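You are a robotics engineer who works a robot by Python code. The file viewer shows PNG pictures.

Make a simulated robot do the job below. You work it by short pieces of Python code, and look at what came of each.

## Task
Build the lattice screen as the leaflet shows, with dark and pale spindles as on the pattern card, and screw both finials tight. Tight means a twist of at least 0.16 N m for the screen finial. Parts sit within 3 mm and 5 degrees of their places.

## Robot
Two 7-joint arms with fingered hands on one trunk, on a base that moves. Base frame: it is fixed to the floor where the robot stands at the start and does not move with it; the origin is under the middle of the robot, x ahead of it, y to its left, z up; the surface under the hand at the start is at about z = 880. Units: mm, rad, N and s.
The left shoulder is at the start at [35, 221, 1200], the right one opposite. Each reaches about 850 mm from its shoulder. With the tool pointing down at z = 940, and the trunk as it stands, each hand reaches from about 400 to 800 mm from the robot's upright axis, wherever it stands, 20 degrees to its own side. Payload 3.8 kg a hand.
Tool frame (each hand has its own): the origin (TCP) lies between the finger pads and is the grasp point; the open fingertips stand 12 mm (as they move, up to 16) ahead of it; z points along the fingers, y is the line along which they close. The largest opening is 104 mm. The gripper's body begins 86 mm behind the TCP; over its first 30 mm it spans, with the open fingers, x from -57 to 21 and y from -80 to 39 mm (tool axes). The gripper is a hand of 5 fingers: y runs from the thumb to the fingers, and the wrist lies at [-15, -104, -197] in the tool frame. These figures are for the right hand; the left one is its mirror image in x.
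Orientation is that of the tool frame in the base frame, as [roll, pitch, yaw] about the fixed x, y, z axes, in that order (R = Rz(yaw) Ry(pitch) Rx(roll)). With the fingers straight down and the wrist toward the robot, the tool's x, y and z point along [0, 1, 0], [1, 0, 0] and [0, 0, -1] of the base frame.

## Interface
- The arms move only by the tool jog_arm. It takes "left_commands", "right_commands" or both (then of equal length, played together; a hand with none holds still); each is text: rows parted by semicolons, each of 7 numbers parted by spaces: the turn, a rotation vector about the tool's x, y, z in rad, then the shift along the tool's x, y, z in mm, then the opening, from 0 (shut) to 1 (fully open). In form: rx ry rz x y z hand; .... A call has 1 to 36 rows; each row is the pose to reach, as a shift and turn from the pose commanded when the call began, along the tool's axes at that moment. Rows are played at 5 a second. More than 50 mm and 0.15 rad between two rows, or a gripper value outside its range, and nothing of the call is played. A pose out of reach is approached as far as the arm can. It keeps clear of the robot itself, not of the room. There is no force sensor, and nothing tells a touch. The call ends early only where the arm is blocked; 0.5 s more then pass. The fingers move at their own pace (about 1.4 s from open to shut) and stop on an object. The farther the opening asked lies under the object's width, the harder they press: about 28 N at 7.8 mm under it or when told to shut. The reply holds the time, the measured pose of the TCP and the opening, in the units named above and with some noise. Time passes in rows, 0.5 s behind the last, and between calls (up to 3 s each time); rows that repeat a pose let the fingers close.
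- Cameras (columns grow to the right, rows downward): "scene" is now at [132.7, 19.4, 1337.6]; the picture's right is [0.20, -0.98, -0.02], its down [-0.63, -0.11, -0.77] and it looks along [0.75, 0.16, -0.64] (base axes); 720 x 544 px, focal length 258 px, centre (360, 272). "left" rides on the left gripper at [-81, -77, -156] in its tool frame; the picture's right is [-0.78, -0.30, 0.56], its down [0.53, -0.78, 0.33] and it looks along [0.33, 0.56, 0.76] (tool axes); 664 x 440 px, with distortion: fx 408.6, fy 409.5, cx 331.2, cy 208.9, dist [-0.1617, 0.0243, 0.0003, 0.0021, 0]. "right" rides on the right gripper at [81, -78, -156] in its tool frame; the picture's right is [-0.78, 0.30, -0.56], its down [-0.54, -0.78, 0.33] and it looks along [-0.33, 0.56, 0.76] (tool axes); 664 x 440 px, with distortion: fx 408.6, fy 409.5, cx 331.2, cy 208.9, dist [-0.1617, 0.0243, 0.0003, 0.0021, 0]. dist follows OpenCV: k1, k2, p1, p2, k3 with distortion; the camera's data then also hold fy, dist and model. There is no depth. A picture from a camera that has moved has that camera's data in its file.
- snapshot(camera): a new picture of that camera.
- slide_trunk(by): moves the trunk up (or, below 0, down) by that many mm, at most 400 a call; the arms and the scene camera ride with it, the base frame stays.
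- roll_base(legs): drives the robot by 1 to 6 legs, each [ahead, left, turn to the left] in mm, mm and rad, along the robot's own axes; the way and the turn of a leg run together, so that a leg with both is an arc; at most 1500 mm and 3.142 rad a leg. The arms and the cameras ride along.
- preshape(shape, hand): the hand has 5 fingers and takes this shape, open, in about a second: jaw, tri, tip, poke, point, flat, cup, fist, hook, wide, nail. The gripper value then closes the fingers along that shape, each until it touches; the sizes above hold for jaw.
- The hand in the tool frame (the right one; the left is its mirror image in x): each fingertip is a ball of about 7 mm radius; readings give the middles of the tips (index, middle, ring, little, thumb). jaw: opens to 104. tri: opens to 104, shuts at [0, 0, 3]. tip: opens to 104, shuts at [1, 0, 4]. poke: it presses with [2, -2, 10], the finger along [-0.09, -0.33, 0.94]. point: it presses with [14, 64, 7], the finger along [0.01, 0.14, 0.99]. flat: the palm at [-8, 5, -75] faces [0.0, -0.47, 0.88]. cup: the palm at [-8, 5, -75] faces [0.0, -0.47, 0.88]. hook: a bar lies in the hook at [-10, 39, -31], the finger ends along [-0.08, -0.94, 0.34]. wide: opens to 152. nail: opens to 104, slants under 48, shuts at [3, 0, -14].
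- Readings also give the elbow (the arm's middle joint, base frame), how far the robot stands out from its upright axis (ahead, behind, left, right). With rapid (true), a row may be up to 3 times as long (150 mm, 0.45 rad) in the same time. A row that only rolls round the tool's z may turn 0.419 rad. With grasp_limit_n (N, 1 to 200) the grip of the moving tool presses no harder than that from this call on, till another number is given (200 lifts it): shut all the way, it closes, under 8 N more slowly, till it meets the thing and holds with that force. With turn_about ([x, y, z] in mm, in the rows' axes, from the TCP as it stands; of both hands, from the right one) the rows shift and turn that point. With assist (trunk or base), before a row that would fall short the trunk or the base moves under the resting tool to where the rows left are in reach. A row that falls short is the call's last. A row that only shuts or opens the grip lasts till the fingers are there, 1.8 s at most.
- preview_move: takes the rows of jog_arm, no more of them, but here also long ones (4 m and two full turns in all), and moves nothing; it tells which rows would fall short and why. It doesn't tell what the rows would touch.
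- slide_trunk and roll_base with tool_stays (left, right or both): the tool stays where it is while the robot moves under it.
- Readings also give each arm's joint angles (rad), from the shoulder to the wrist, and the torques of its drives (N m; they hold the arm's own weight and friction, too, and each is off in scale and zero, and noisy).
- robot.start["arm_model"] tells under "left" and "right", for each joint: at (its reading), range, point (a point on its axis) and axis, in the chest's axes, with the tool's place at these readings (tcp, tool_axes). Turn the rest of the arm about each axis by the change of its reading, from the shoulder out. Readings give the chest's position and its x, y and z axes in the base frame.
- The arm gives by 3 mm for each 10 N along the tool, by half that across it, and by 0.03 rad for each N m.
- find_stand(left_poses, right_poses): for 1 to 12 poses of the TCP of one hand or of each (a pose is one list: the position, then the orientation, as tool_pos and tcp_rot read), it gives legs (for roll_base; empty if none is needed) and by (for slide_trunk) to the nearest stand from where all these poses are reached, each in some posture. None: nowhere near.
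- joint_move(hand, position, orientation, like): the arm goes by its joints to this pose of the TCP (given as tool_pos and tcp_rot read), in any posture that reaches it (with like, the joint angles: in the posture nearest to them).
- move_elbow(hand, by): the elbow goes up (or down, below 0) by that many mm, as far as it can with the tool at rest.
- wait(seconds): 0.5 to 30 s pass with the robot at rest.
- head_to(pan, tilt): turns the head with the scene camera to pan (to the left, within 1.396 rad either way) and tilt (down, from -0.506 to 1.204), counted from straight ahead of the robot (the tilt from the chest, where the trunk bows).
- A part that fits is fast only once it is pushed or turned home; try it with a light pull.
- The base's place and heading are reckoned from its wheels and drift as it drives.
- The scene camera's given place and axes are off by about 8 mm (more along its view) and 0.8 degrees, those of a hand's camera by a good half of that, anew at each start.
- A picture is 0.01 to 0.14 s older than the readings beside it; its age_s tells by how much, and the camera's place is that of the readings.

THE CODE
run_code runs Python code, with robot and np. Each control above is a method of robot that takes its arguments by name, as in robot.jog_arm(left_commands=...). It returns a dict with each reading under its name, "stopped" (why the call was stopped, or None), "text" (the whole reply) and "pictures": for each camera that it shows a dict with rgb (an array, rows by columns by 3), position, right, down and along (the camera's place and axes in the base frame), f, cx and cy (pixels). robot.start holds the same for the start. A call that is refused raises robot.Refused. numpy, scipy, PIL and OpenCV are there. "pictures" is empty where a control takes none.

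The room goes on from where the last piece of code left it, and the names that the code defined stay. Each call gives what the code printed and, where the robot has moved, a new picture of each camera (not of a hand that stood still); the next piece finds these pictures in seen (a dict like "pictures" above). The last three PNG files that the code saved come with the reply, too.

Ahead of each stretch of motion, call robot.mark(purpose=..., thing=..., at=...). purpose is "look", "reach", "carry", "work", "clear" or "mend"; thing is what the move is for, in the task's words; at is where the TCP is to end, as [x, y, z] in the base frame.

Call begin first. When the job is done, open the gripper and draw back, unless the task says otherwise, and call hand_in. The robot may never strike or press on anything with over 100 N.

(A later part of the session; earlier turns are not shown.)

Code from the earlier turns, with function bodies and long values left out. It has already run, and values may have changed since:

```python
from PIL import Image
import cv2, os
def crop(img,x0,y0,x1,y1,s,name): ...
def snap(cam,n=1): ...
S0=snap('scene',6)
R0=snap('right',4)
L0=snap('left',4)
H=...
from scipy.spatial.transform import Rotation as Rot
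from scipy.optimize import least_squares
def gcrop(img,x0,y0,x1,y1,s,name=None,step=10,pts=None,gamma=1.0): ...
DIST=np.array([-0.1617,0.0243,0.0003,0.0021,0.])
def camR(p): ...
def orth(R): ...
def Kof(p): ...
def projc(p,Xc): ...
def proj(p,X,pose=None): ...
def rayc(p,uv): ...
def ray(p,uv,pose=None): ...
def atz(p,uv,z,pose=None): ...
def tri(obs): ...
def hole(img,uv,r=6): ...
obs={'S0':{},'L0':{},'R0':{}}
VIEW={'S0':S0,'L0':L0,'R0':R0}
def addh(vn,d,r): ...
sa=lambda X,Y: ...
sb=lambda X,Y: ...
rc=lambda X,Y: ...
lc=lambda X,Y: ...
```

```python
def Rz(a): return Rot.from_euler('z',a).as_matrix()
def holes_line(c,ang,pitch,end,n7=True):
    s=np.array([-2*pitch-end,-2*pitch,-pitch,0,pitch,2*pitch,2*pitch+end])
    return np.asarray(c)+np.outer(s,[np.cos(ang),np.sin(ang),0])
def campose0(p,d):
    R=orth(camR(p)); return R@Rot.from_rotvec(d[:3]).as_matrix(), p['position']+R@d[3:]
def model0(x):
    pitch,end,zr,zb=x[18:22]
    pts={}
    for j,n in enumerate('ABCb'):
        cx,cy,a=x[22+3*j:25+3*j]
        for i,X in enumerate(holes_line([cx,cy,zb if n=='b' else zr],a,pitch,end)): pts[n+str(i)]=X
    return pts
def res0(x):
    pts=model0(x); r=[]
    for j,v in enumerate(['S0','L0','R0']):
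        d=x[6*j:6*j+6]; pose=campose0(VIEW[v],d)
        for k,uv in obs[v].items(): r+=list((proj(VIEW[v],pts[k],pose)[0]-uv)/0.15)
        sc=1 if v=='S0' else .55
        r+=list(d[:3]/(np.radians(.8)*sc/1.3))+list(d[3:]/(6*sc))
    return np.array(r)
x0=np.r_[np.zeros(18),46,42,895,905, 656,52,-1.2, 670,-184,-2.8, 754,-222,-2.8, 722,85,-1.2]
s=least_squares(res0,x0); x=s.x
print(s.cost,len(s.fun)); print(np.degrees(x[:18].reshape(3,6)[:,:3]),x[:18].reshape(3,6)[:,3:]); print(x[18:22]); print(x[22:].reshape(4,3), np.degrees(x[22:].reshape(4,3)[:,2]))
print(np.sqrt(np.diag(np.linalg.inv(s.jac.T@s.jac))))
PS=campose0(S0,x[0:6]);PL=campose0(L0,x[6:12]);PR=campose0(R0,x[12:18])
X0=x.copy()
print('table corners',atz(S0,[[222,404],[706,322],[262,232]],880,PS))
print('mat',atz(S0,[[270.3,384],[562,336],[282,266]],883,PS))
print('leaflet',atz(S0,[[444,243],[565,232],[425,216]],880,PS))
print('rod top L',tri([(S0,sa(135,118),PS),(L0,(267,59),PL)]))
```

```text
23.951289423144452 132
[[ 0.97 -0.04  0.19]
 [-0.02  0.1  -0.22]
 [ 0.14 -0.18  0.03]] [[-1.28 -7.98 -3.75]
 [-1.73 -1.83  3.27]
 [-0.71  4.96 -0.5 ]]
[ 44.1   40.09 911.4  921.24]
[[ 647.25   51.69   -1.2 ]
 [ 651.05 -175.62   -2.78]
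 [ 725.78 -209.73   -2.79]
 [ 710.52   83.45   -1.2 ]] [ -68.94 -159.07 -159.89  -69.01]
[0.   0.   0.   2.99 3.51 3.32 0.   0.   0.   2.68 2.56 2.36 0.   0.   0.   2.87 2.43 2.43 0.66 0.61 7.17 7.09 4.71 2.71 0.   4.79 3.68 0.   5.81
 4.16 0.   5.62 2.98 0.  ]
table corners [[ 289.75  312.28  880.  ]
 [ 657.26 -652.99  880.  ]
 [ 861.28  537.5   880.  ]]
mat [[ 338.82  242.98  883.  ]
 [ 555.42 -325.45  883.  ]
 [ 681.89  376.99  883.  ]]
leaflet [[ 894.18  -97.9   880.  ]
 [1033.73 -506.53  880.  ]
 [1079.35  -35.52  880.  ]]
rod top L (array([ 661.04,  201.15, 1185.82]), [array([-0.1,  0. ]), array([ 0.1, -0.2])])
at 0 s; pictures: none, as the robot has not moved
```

```python
AM=robot.start['arm_model']
def fk(hand,q):
    m=AM[hand]; R=np.eye(3); t=np.zeros(3); pts=[];axs=[]
    for i in range(7):
        a=np.array(m['axis'][i]);a=a/np.linalg.norm(a);p=np.array(m['point'][i])
        pts.append(R@p+t);axs.append(R@a)
        Ri=Rot.from_rotvec(a*(q[i]-m['at'][i])).as_matrix()
        t=R@(p-Ri@p)+t; R=R@Ri
    return R@orth(np.array(m['tool_axes']).T), R@np.array(m['tcp'])+t, np.array(pts),np.array(axs)
st=robot.start
Cp=np.array(st['chest position']);Ca=np.array(st['chest axes'])
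for h in('left','right'):
    R,t,pts,ax=fk(h,st[h+'_joint angles'])
    print(Ca.T@t+Cp, Ca@t+Cp, st[h+'_tool_pos'])
    print(np.linalg.norm(pts[3]-pts[1]),np.linalg.norm(pts[5]-pts[3]),(pts[5]-t)@R,(pts[6]-t)@R,ax[6]@R)
# spindle tops (scene + left)
sb8=lambda X,Y:(260+X/8-.5,260+Y/8-.5)
tops={'r0c0':((188,265),(78,990)),'r0c1':((398,180),(167,843)),'r0c2':((620,207),(305,724)),'r0c3':((828,127),(403,560)),'r0c4':((1036,98),(517,418)),
'r1c0':((155,397),(196,1146)),'r1c1':((405,362),(328,1000)),'r1c2':((643,330),(462,845)),'r1c3':((882,298),(594,682)),'r1c4':((1100,324),(717,555)),
'r2c1':((410,593),(519,1174)),'r2c2':((686,620),(671,1015)),'r2c3':((941,517),(812,836))}
n_=np.array([np.cos(np.radians(21)),np.sin(np.radians(21)),0]);l_=np.array([-n_[1],n_[0],0])
for k,(a,b) in tops.items():
    X,e=tri([(S0,sb8(*a),PS),(L0,lc(*b),PL)]); print(k,X,round(X@n_,1),round(X@l_,1),e)
for a,b in [((677,567),(310,765)),((822,626),(491,1021))]:
    X,e=tri([(S0,sb(*a),PS),(R0,rc(*b),PR)]); print('fin',X,round(X@n_,1),round(X@l_,1),e)
for k,X in model0(X0).items():
    if k[1] in '036': print(k,round(X@n_,1),round(X@l_,1))
```

```text
[ 462.67  203.28 1197.54] [ 456.29  203.28 1279.36] [462.7, 203.8, 1198.1]
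293.5062054991624 329.31884246373704 [  15.   -104.48 -197.24] [  15.    -71.42 -153.26] [ 0.  -0.6 -0.8]
[ 523.65 -208.32 1217.94] [ 512.74 -208.32 1310.14] [523.1, -207.9, 1220.1]
293.55321589118245 329.2351454687417 [ -15.02 -104.49 -197.23] [ -15.02  -71.31 -153.35] [0.  0.6 0.8]
r0c0 [500.91 273.81 961.1 ] 565.8 76.1 [array([0., 0.]), array([-0.,  0.])]
r0c1 [524.57 219.09 979.8 ] 568.2 16.5 [array([ 0.1, -0. ]), array([-0.2,  0.2])]
r0c2 [543.01 163.57 962.41] 565.6 -41.9 [array([ 0., -0.]), array([-0.,  0.])]
r0c3 [566.49 108.93 980.01] 567.9 -101.3 [array([ 0., -0.]), array([-0. ,  0.1])]
r0c4 [586.42  54.06 981.9 ] 566.8 -159.7 [array([-0.2,  0.1]), array([ 0.2, -0.4])]
r1c0 [435.79 248.41 982.86] 495.9 75.7 [array([-0.3, -0. ]), array([ 0.4, -0.4])]
r1c1 [457.3  193.35 982.94] 496.2 16.6 [array([-0.4,  0. ]), array([ 0.6, -0.7])]
r1c2 [478.57 138.75 982.58] 496.5 -42.0 [array([-0.1,  0. ]), array([ 0.2, -0.3])]
r1c3 [500.79  82.85 981.79] 497.2 -102.1 [array([-0.1,  0. ]), array([ 0.2, -0.3])]
r1c4 [520.39  29.06 962.71] 496.2 -159.4 [array([-0.2,  0.1]), array([ 0.3, -0.4])]
r2c1 [392.61 168.19 982.11] 426.8 16.3 [array([-0.1,  0. ]), array([ 0.2, -0.2])]
r2c2 [413.24 112.98 959.  ] 426.3 -42.6 [array([-0.2,  0. ]), array([ 0.2, -0.3])]
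r2c3 [434.35  58.2  981.82] 426.4 -101.3 [array([-0.2,  0.1]), array([ 0.3, -0.4])]
fin [600.73 -41.6  924.78] 545.9 -254.1 [array([0.1, 0.1]), array([-0.2, -0.3])]
fin [ 566.58 -118.75  925.23] 486.4 -313.9 [array([-0.1, -0.1]), array([0.2, 0.3])]
A0 622.6 -55.4
A3 622.8 -183.7
A6 622.9 -312.0
B0 673.2 -397.4
B3 544.9 -397.3
B6 416.6 -397.1
C0 730.7 -457.9
C3 602.4 -455.9
C6 474.1 -453.9
b0 693.3 -48.4
b3 693.2 -176.7
b6 693.2 -305.0
at 0 s; pictures: none, as the robot has not moved
```

```python
RDOWN=np.array([[0,1,0],[1,0,0],[0,0,-1.]]).T
def ik(hand,Rt,pt,q0,Cp,Ca,w=0.02):
    Rc=Ca@Rt; pc=Ca@(pt-Cp); rg=np.array(AM[hand]['range'])
    def f(q):
        R,t,_,_=fk(hand,q)
        return np.r_[(t-pc),200*Rot.from_matrix(R@Rc.T).as_rotvec(),w*50*((q-rg.mean(1))/(rg[:,1]-rg[:,0])*2)**3]
    s=least_squares(f,np.clip(q0,rg[:,0]+1e-3,rg[:,1]-1e-3),bounds=(rg[:,0],rg[:,1]),max_nfev=60)
    q=s.x; return q,np.linalg.norm(s.fun[:6]),np.min(np.minimum(q-rg[:,0],rg[:,1]-q))
for d,dl in((70,-176),(100,-176)):
  print('stand',d,dl)
  for name,h,n,l,z,yaw,dz in [('r2c4','left',426,-160,940,-20,0),('r2c4','left',426,-160,1040,-20,0),('r2c4','right',426,-160,940,20,0),('r2c0','left',426,76,940,0,0),('b5','left',693,-265,957,0,0),('b5','left',693,-265,957,-20,0),('b5 top','left',693,-265,1150,-20,0),('b1','right',693,-88,957,20,0),('r0c3','right',567,-101,940,20,0),
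     ('railtop','right',693,-176,1215,0,0),('railtop','right',693,-176,1215,0,120),('railB','right',545,-397,900,90,0),('railB','right',545,-397,900,-90,0),('railC','right',602,-456,900,90,0),('fin','right',693,-305,1200,-45,120),('fin','right',693,-305,1200,90,120),('fin','right',693,-305,1200,45,120)]:
    q,e,m=ik(h,Rz(np.radians(yaw))@RDOWN,np.array([n-d,l-dl,z]),np.array(st[h+'_joint angles']),Cp+[0,0,dz],Ca)
    print(name,h,yaw,dz,q,round(e,1),round(m,2))
crop(S0['rgb'],180,380,500,544,4,'a.png')
```

```text
stand 70 -176
r2c4 left -20 0 [ 1.44  0.74 -1.61  2.4   0.69 -1.41  1.37] 0.0 0.11
r2c4 left -20 0 [ 1.7   0.73 -1.46  2.42  1.06 -1.49  1.35] 0.0 0.1
r2c4 right 20 0 [ 1.79  0.55 -1.89  2.33 -2.34  1.28 -1.53] 0.0 0.18
r2c0 left 0 0 [ 1.82  1.61 -1.97  2.51  0.85 -1.09  1.08] 16.1 0.0
b5 left 0 0 [ 1.51  0.   -1.48  1.04  0.82 -1.26  1.12] 0.0 0.41
b5 left -20 0 [ 1.46  0.09 -1.4   1.1   0.92 -1.11  0.73] 0.0 0.49
b5 top left -20 0 [ 1.85  0.03 -1.38  0.96  1.25 -1.3   0.6 ] 0.0 0.43
b1 right 20 0 [ 1.68  0.09 -1.75  1.1  -1.94  0.94 -2.3 ] 0.0 0.49
r0c3 right 20 0 [ 1.73  0.32 -1.82  1.73 -2.18  1.08 -1.85] 0.0 0.69
railtop right 0 0 [ 2.12  0.18 -1.65  1.05 -1.67  1.38 -2.26] 0.0 0.58
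railtop right 0 120 [ 1.95  0.28 -1.72  1.28 -1.84  1.25 -2.07] 0.0 0.68
railB right 90 0 [ 2.15  0.97 -2.57  2.08 -2.17  0.3  -3.  ] 115.2 0.0
railB right -90 0 [ 1.87  0.58 -2.13  1.73 -1.75  1.69 -0.45] 0.0 0.32
railC right 90 0 [ 2.07  1.02 -2.57  1.88 -2.33  0.1  -3.  ] 139.3 0.0
fin right -45 120 [ 2.03  0.35 -1.9   1.29 -1.82  1.55 -1.46] 0.0 0.46
fin right 90 120 [ 2.45  0.57 -2.57  1.83 -1.73  0.12 -3.  ] 150.2 0.0
fin right 45 120 [ 1.86  0.73 -1.64  1.49 -1.57  0.97 -3.  ] 34.5 0.0
stand 100 -176
r2c4 left -20 0 [ 1.4   0.73 -1.61  2.48  0.65 -1.49  1.43] 0.0 0.03
r2c4 left -20 0 [ 1.93  0.73 -1.63  2.5   1.14 -1.4   1.5 ] 0.0 0.01
r2c4 right 20 0 [ 1.84  0.51 -1.93  2.41 -2.34  1.31 -1.42] 0.0 0.1
r2c0 left 0 0 [ 1.98  1.66 -2.12  2.51  0.96 -1.1   0.97] 36.8 0.0
b5 left 0 0 [ 1.52  0.07 -1.52  1.22  0.83 -1.31  1.23] 0.0 0.47
b5 left -20 0 [ 1.46  0.16 -1.42  1.28  0.89 -1.16  0.83] 0.0 0.56
b5 top left -20 0 [ 1.86  0.11 -1.4   1.15  1.26 -1.33  0.72] 0.0 0.51
b1 right 20 0 [ 1.71  0.16 -1.77  1.28 -2.    0.97 -2.18] 0.0 0.56
r0c3 right 20 0 [ 1.75  0.33 -1.83  1.84 -2.21  1.12 -1.76] 0.0 0.66
railtop right 0 0 [ 2.16  0.26 -1.66  1.23 -1.67  1.41 -2.16] 0.0 0.6
railtop right 0 120 [ 1.98  0.34 -1.73  1.44 -1.85  1.28 -1.98] 0.0 0.73
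railB right 90 0 [ 2.17  1.01 -2.57  2.17 -2.16  0.38 -3.  ] 112.7 0.0
railB right -90 0 [ 1.9   0.63 -2.15  1.86 -1.74  1.7  -0.38] 0.0 0.31
railC right 90 0 [ 2.09  1.07 -2.57  1.98 -2.31  0.21 -3.  ] 138.4 0.0
fin right -45 120 [ 2.07  0.42 -1.9   1.45 -1.82  1.58 -1.38] 0.0 0.42
fin right 90 120 [ 2.5   0.61 -2.57  1.92 -1.71  0.17 -3.  ] 144.1 0.0
fin right 45 120 [ 1.84  0.8  -1.59  1.59 -1.57  1.01 -3.  ] 25.3 0.0
at 0 s; pictures: a.png
```

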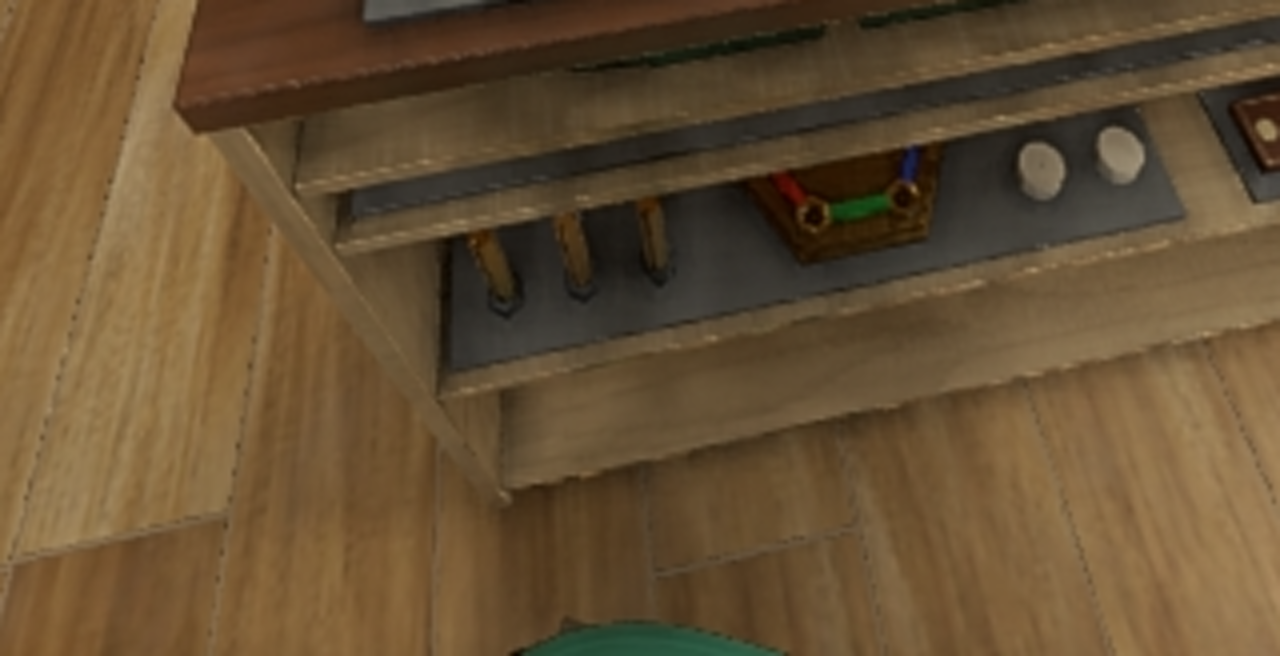

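```python
th=np.radians(21); D=45*n_-176*l_
V=np.array([[np.sin(th),-(1-np.cos(th))],[1-np.cos(th),np.sin(th)]])/th
al=np.linalg.solve(V,D[:2]); print(D,al)
robot.mark(purpose="reach",thing="spindles and screen base",at=list(map(float,Rz(th)@np.array(st['left_tool_pos'])+D)))
r=robot.roll_base(legs=[[float(al[0]),float(al[1]),float(th)]])
print(r['text'])
r=robot.preshape(shape='tri',hand='left')
r=robot.preshape(shape='tri',hand='right')
print(r['text'])
```

```text
[ 105.08 -148.18    0.  ] [  76.75 -165.78]
clock: 1.7
left_tool_pos: [461.0, 210.9, 1197.9]
left_tcp_rot: [3.14, 0.004, 1.935]
left_grip_width: 103.6
left_shape: jaw
left_fingertips: [[-6.3, 57.5, 2.6], [10.4, 58.4, 3.5], [28.2, 60.0, 0.7], [43.2, 56.2, -19.6], [0.1, -59.3, 1.8]]
left_joint angles: [1.435, 0.878, -0.675, 2.039, 1.161, -1.92, 0.845]
left_joint torques: [12.02, 1.2, 6.64, -0.8, -0.32, 0.63, -0.09]
left_elbow: [170.2, 345.5, 1178.9]
right_tool_pos: [662.7, -152.5, 1219.9]
right_tcp_rot: [3.139, 0.003, 1.934]
right_grip_width: 103.8
right_shape: jaw
right_fingertips: [[6.8, 57.8, 2.6], [-11.2, 59.2, 4.7], [-27.9, 58.9, -0.1], [-42.9, 57.0, -19.6], [-0.3, -58.6, 2.0]]
right_joint angles: [1.616, 0.815, -0.862, 1.766, -1.991, 1.806, -2.407]
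right_joint torques: [16.9, 1.24, 8.78, -0.58, -0.85, -0.62, 0.02]
right_elbow: [486.1, -447.6, 1210.1]
trunk travel left (down, up): [-275.0, 181.0]
robot x, y, heading: [102.0, -143.1, 0.359]
stands out: [598.0, 361.0, 516.0, 495.0]
chest position: [94.8, -144.6, 1204.4]
chest axes: [[0.9319, 0.3523, -0.0864], [-0.3539, 0.9353, -0.0025], [0.0799, 0.0329, 0.9963]]
head pan, tilt: [0.201, 0.611]
clock: 3.5
left_tool_pos: [463.9, 208.9, 1197.9]
left_tcp_rot: [3.14, 0.0, 1.932]
left_grip_width: 102.2
left_shape: tri
left_fingertips: [[-9.1, 58.6, 2.9], [9.6, 59.2, 4.1], [25.4, -7.0, -54.3], [37.6, -8.1, -62.3], [-0.2, -60.0, 2.0]]
left_joint angles: [1.435, 0.878, -0.675, 2.039, 1.161, -1.92, 0.845]
left_joint torques: [12.36, 1.52, 6.43, -1.09, -0.34, 0.45, -0.14]
left_elbow: [170.2, 345.5, 1178.9]
right_tool_pos: [665.1, -154.5, 1218.1]
right_tcp_rot: [3.141, 0.0, 1.931]
right_grip_width: 102.0
right_shape: tri
right_fingertips: [[9.8, 56.7, 3.6], [-8.8, 59.5, 3.6], [-24.7, -7.1, -50.5], [-36.9, -9.0, -56.6], [-0.3, -58.6, 2.0]]
right_joint angles: [1.616, 0.817, -0.862, 1.766, -1.991, 1.805, -2.407]
right_joint torques: [17.93, 0.24, 8.61, -0.62, -0.69, -0.66, 0.04]
right_elbow: [487.5, -447.7, 1210.2]
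trunk travel left (down, up): [-275.0, 181.0]
robot x, y, heading: [102.0, -143.1, 0.358]
stands out: [599.0, 361.0, 513.0, 498.0]
chest position: [98.2, -147.4, 1203.1]
chest axes: [[0.9321, 0.3513, -0.0879], [-0.3527, 0.9358, 0.0], [0.0822, 0.031, 0.9961]]
head pan, tilt: [0.201, 0.611]
at 3 s; pictures: scene, right, left
```

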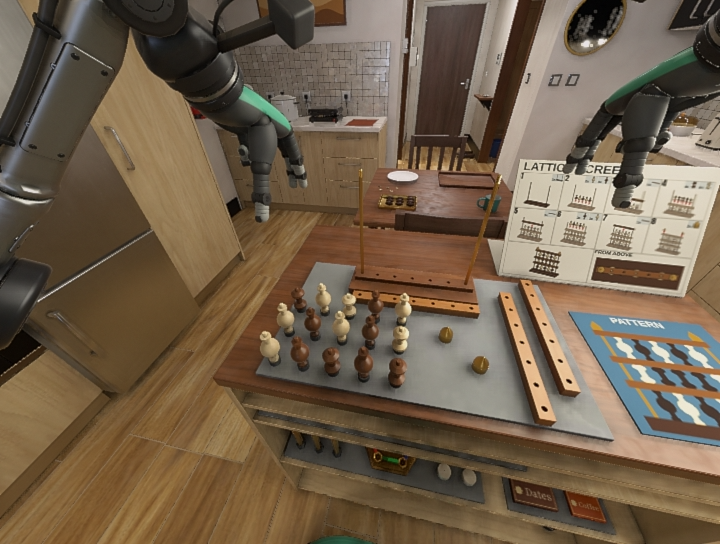

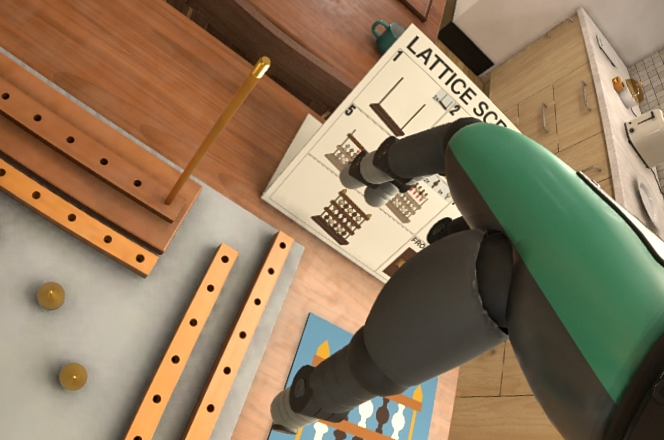

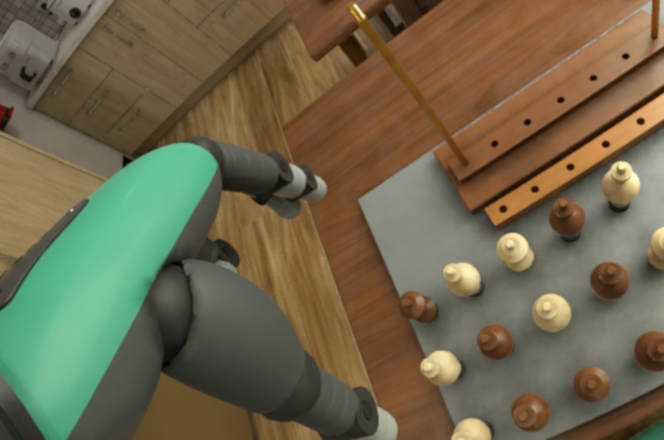

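```python
S1=snap('scene',6); R1=snap('right',4); L1=snap('left',4)
for p in (S1,R1,L1): print(p['position'],p['along'],p['right'])
last=r
gcrop(S1['rgb'],130,0,330,240,5,'a.png',gamma=.6)
gcrop(S1['rgb'],540,20,720,220,6,'b.png',gamma=.6)
gcrop(R1['rgb'],0,40,440,440,3,'c.png',gamma=.8)
```

```text
[ 219.5  -80.3 1337.7] [ 0.64  0.42 -0.64] [ 0.53 -0.85 -0.02]
[ 565.1 -105.4 1373.4] [ 0.64 -0.12 -0.76] [ 0.55 -0.62  0.56]
[ 419.4  103.8 1352.3] [ 0.4   0.51 -0.76] [-0.   -0.83 -0.56]
at 3 s; pictures: a.png, b.png, c.png
```

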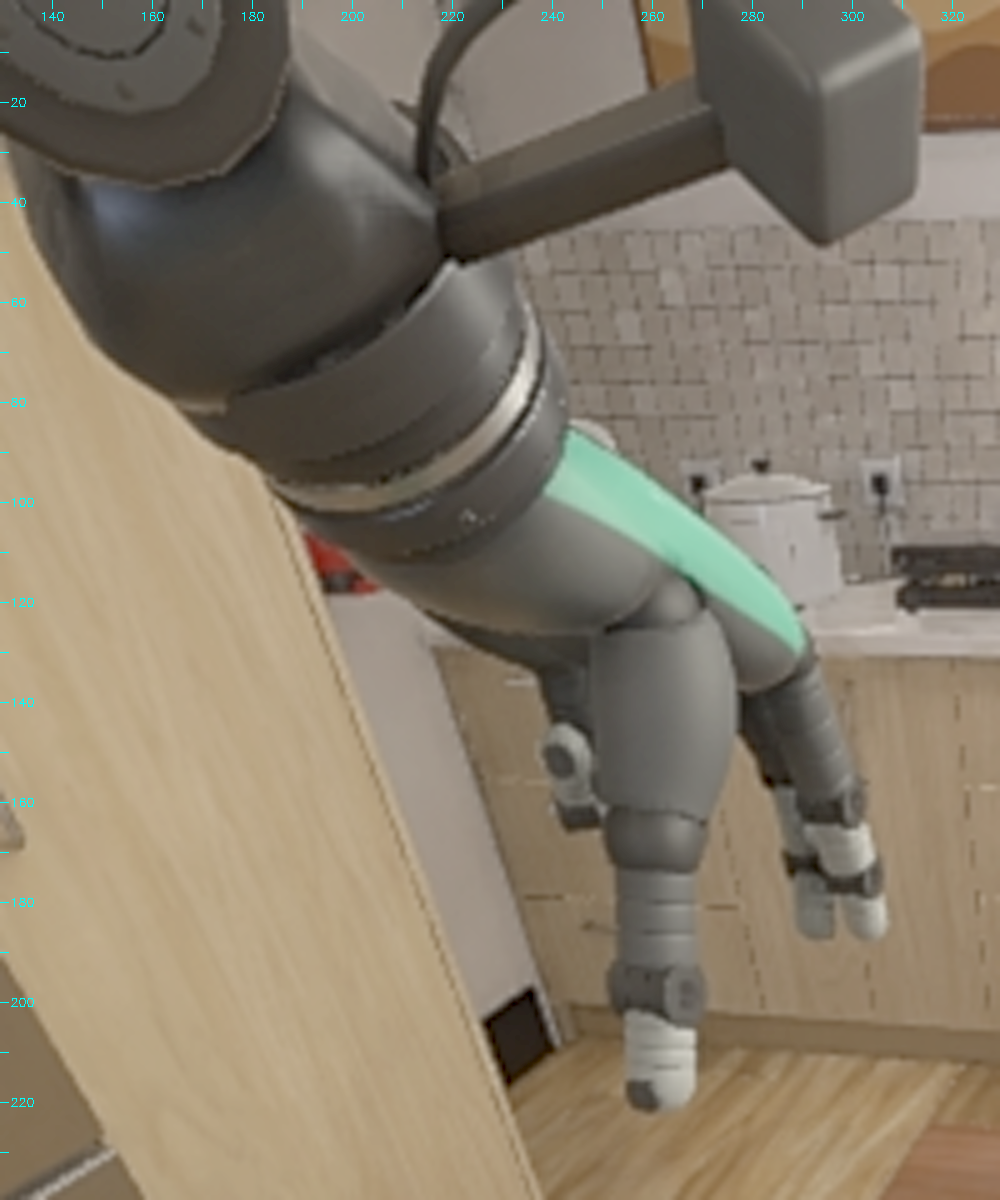

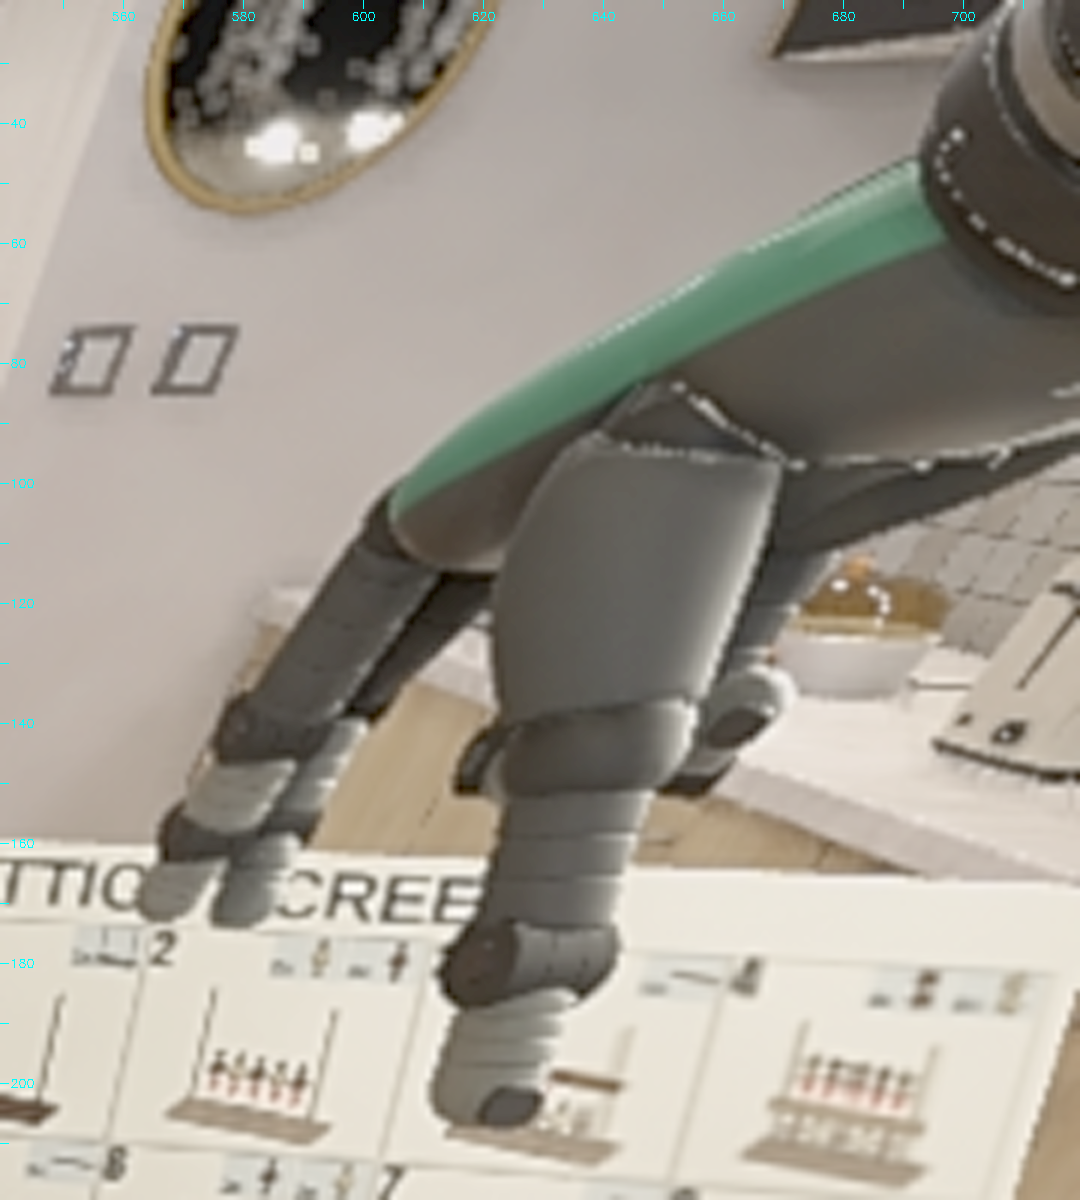

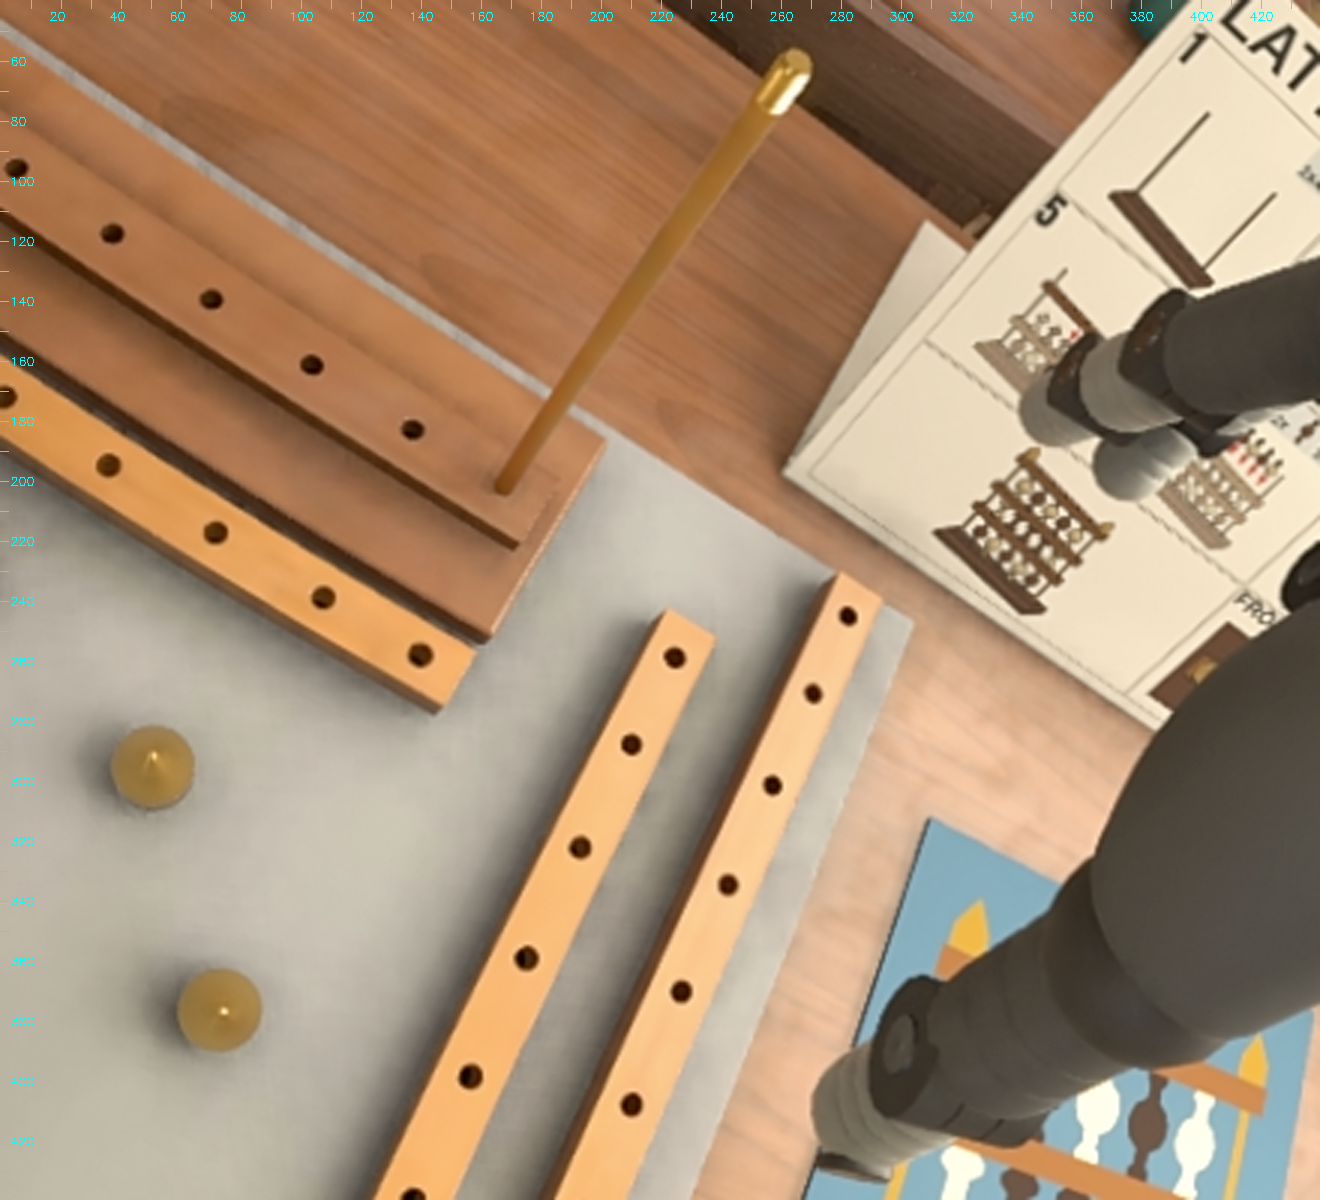

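```python
def toolpose(r,h): return Rot.from_euler('xyz',r[h+'_tcp_rot']).as_matrix(), np.array(r[h+'_tool_pos'],float)
np.set_printoptions(precision=3)
for h,ps in (('left',[(st,L0),(last,L1),(last,seen['left'])]),('right',[(st,R0),(last,R1),(last,seen['right'])])):
    for rr,p in ps:
        R,t=toolpose(rr,h); print(h,(p['position']-t)@R, Rot.from_matrix(R.T@orth(camR(p))).as_rotvec())
for v,(p,o) in {'S1':(S1,None),'L1':(L1,None),'R1':(R1,None)}.items(): VIEW[v]=p; obs[v]={}
pts=model0(X0); ims=[]
for v,j,rr in (('S1',0,3),('L1',1,6),('R1',2,6)):
    p=VIEW[v]; pose=campose0(p,X0[6*j:6*j+6]); uv=proj(p,np.array(list(pts.values())),pose)
    ims.append(gcrop(p['rgb'],0,0,720,544,2,'abc'[j]+'.png',step=0,pts=uv))
```

```text
left [ -83.04   -78.025 -155.463] [-0.674 -0.669 -2.507]
left [ -82.592  -78.525 -154.525] [-0.674 -0.669 -2.506]
left [ -82.592  -78.525 -154.525] [-0.674 -0.669 -2.506]
right [  81.392  -76.111 -154.345] [-0.675  0.671  2.508]
right [  81.195  -76.184 -155.345] [-0.671  0.671  2.507]
right [  81.195  -76.184 -155.345] [-0.671  0.671  2.507]
at 3 s; pictures: a.png, b.png, c.png
```

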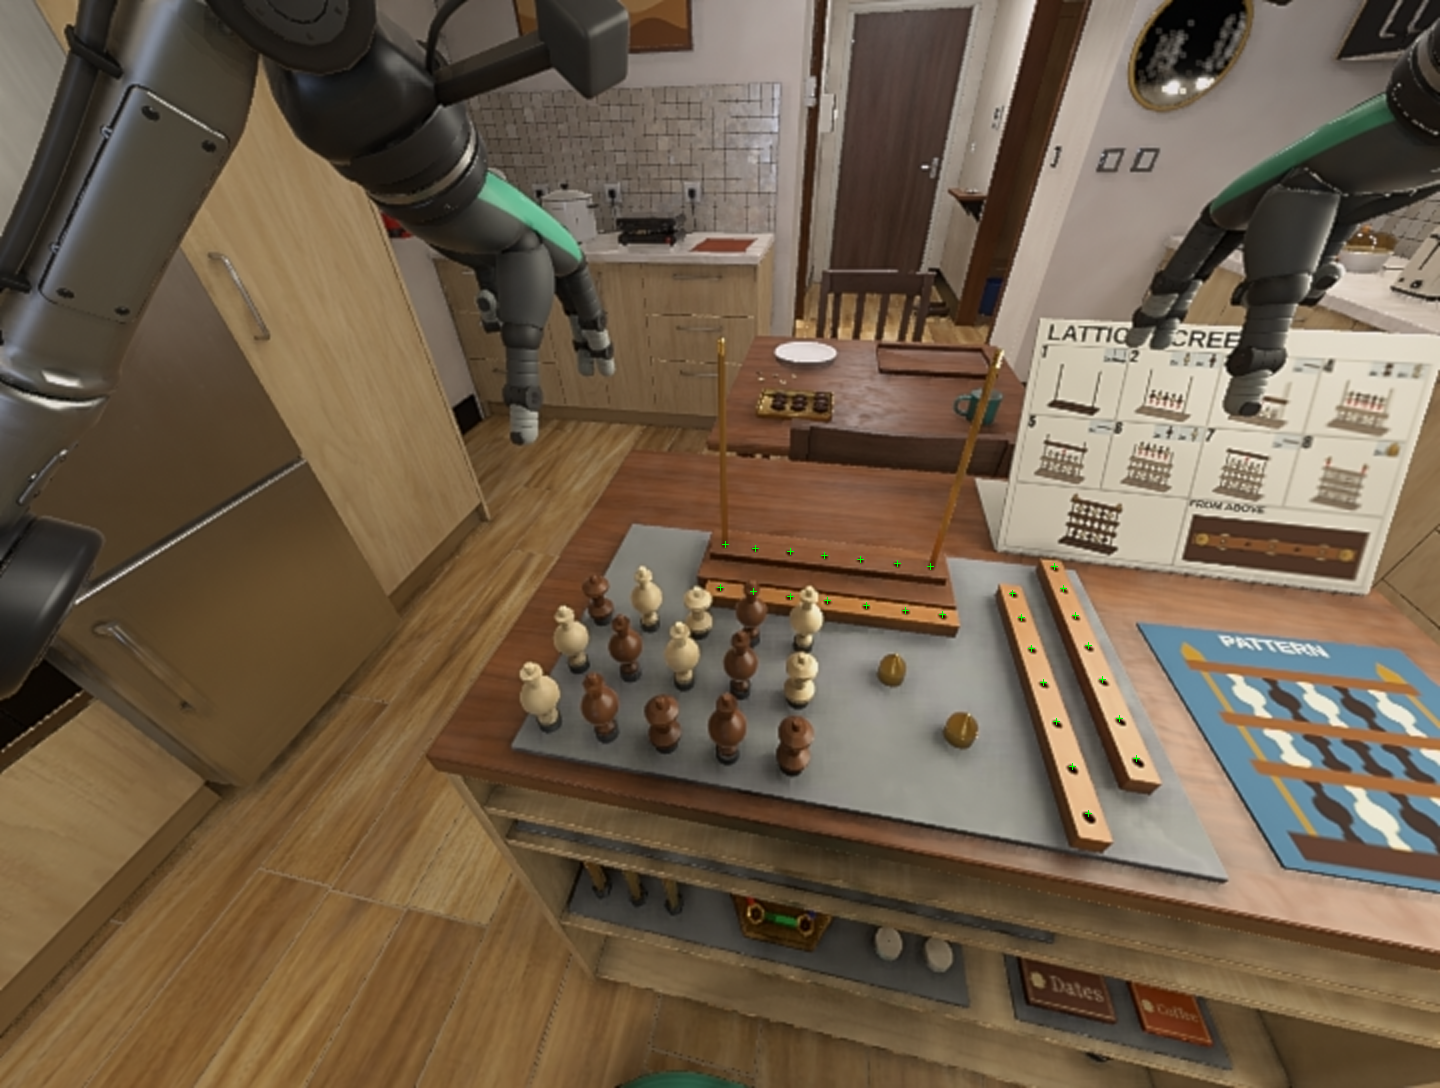

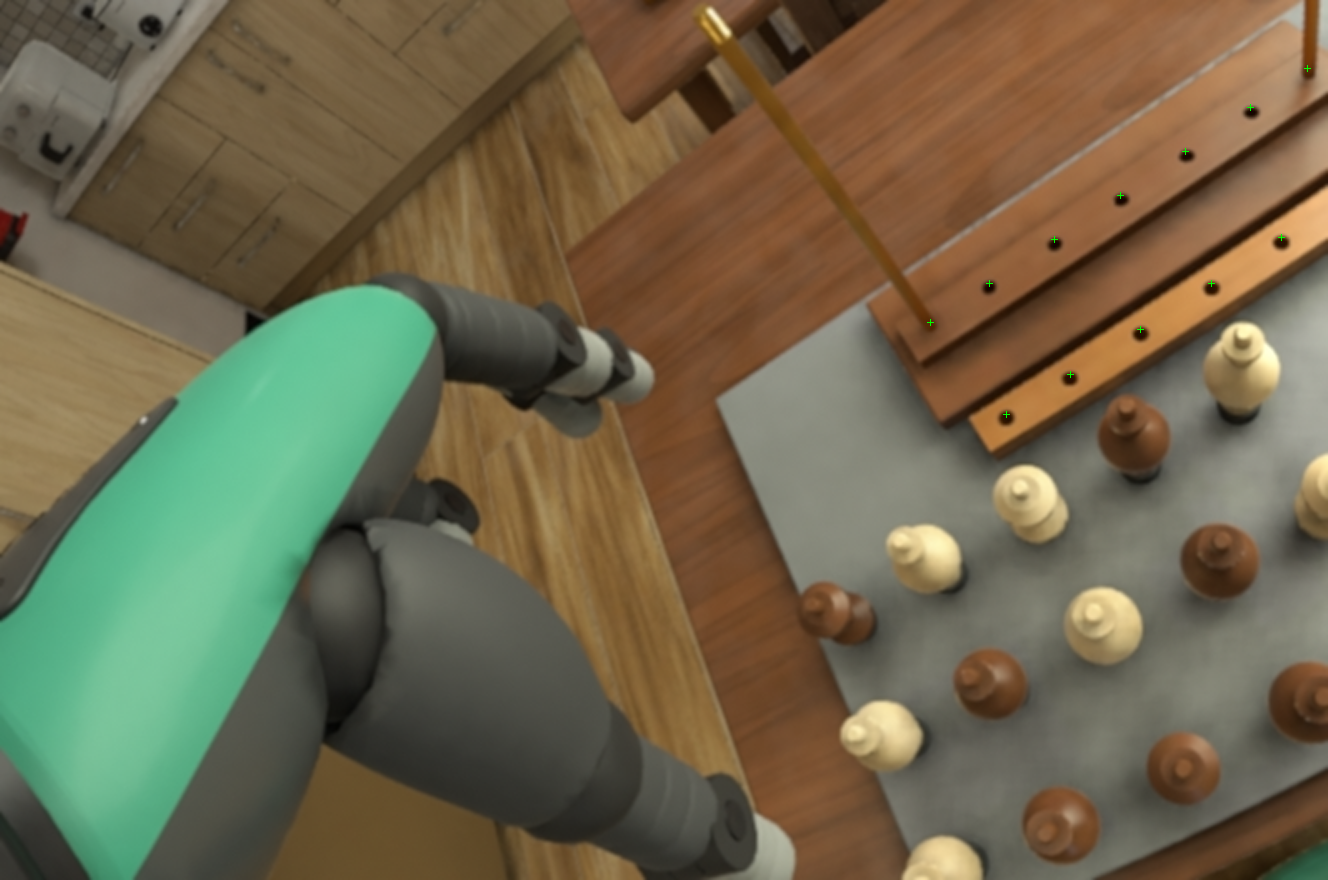

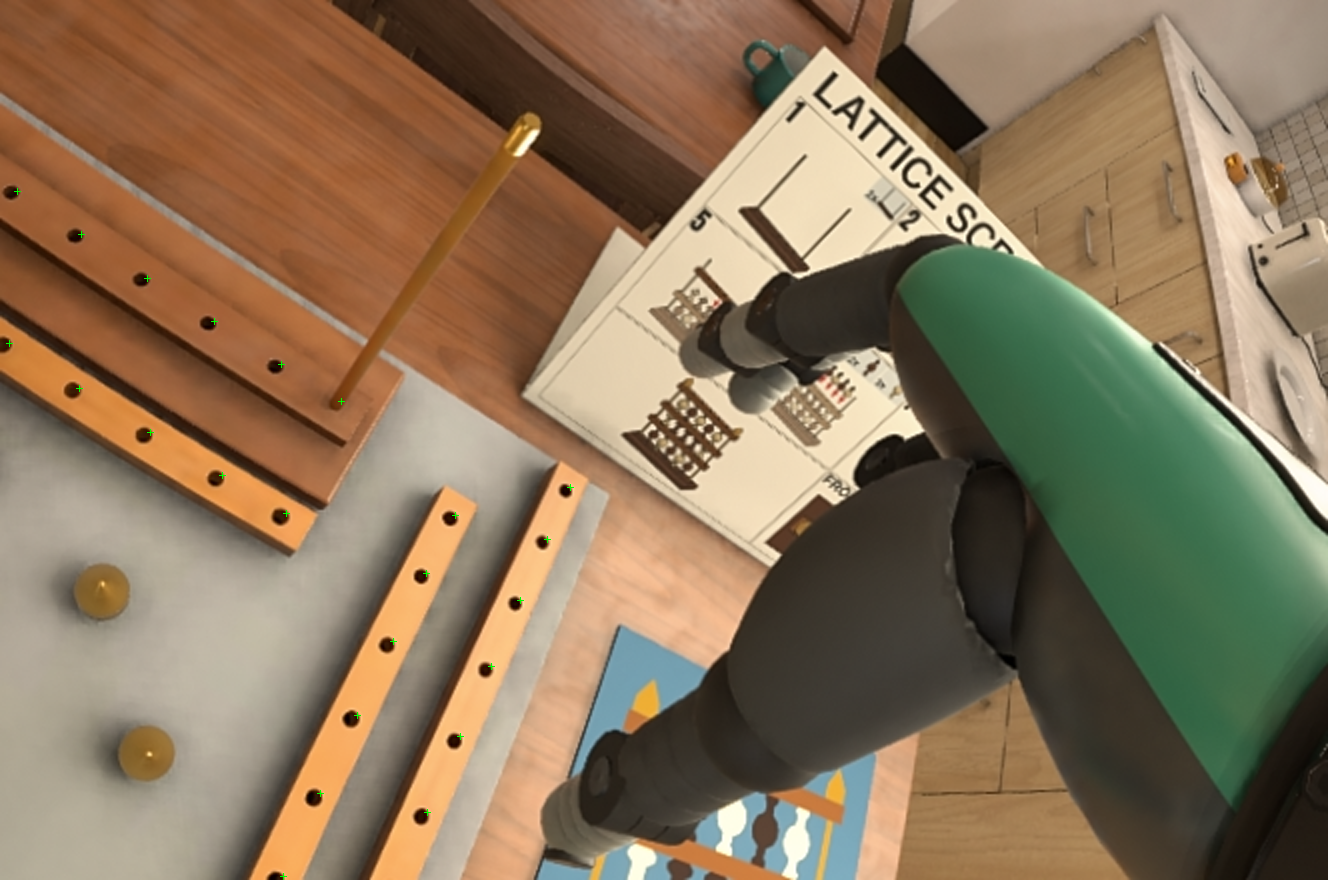

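```python
np.set_printoptions(precision=2)
RW=Rz(np.radians(21)); OW=np.array([102.0,-143.1,0])
def toW(p): return (np.asarray(p,float)-OW)@RW
def toB(p): return RW@np.asarray(p,float)+OW
def givenW(p): return RW.T@orth(camR(p)), toW(p['position'])
CAMOF=lambda v:{'S':'scene','L':'left','R':'right'}[v[0]]
for v,j in (('S1',0),('L1',1),('R1',2)):
    p=VIEW[v]; pose=campose0(p,X0[6*j:6*j+6]); d={}
    for k,X in pts.items():
        uv=proj(p,X,pose)[0]
        if k in('b0','b6') or (v=='S1' and k in('A1','A3','A2')): continue
        if v=='R1': uv=uv+[-2.3,.5]
        if v=='L1': uv=uv+[0,1.5]
        if v=='S1' and k[0] in 'BC': uv=uv+[0,.7]
        if 5<uv[0]<p['rgb'].shape[1]-5 and 5<uv[1]<p['rgb'].shape[0]-6: d[k]=uv
    if v=='R1': d.pop('A2',None)
    addh(v,d,3 if v=='S1' else 6)
gcrop(L1['rgb'],390,150,664,440,4,'a.png')
gcrop(L1['rgb'],330,0,400,50,12,'b.png')
gcrop(S1['rgb'],340,160,520,300,7,'c.png')
```

```text
S1 A0 [359.39 294.05] 2.7
S1 A4 [432.59 303.06] 2.7
S1 A5 [452.36 305.51] 2.9
S1 A6 [470.81 307.74] 3.0
S1 B0 [506.29 296.93] 2.9
S1 B1 [510.43 309.36] 2.9
S1 B2 [515.65 324.78] 3.1
S1 B3 [521.48 341.98] 3.2
S1 B4 [528.16 361.69] 3.6
S1 B5 [535.81 384.42] 3.8
S1 B6 [544.04 408.48] 4.2
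S1 C0 [526.79 283.92] 2.8
S1 C1 [531.68 294.94] 2.7
S1 C2 [537.49 308.5 ] 2.9
S1 C3 [544.08 323.78] 3.1
S1 C4 [551.36 340.85] 3.2
S1 C5 [559.93 360.47] 3.6
S1 C6 [568.6 380.8] 3.9
S1 b1 [377.12 274.32] 2.3
S1 b2 [394.19 276.16] 2.3
S1 b3 [411.9  277.88] 2.3
S1 b4 [429.74 279.8 ] 2.4
S1 b5 [448.   281.92] 2.4
L1 A0 [502.68 208.59] 7.2
L1 A1 [534.45 188.91] 6.8
L1 A2 [569.9  166.63] 7.0
L1 A3 [605.38 143.82] 7.0
L1 A4 [640.2  120.94] 7.1
L1 b1 [494.14 143.39] 6.1
L1 b2 [526.99 121.79] 6.2
L1 b3 [560.19  99.57] 6.1
L1 b4 [592.93  77.61] 6.2
L1 b5 [625.29  55.83] 6.2
R1 A3 [ 35.81 194.74] 7.9
R1 A4 [ 71.49 217.19] 7.7
R1 A5 [107.35 238.87] 7.5
R1 A6 [139.61 257.94] 7.9
R1 B0 [224.48 258.81] 7.1
R1 B1 [210.02 287.76] 7.0
R1 B2 [192.97 322.1 ] 7.3
R1 B3 [175.04 359.02] 7.8
R1 B4 [156.36 398.46] 8.0
R1 C0 [282.25 244.98] 6.1
R1 C1 [270.63 270.79] 6.1
R1 C2 [257.08 301.35] 6.4
R1 C3 [242.23 334.54] 6.8
R1 C4 [226.69 370.11] 7.2
R1 C5 [210.09 407.8 ] 7.5
R1 b1 [ 5.18 95.83] 6.9
R1 b2 [ 37.13 117.57] 7.0
R1 b3 [ 70.11 139.46] 6.9
R1 b4 [103.57 161.3 ] 7.0
R1 b5 [137.19 182.86] 6.9
at 3 s; pictures: a.png, b.png, c.png
```

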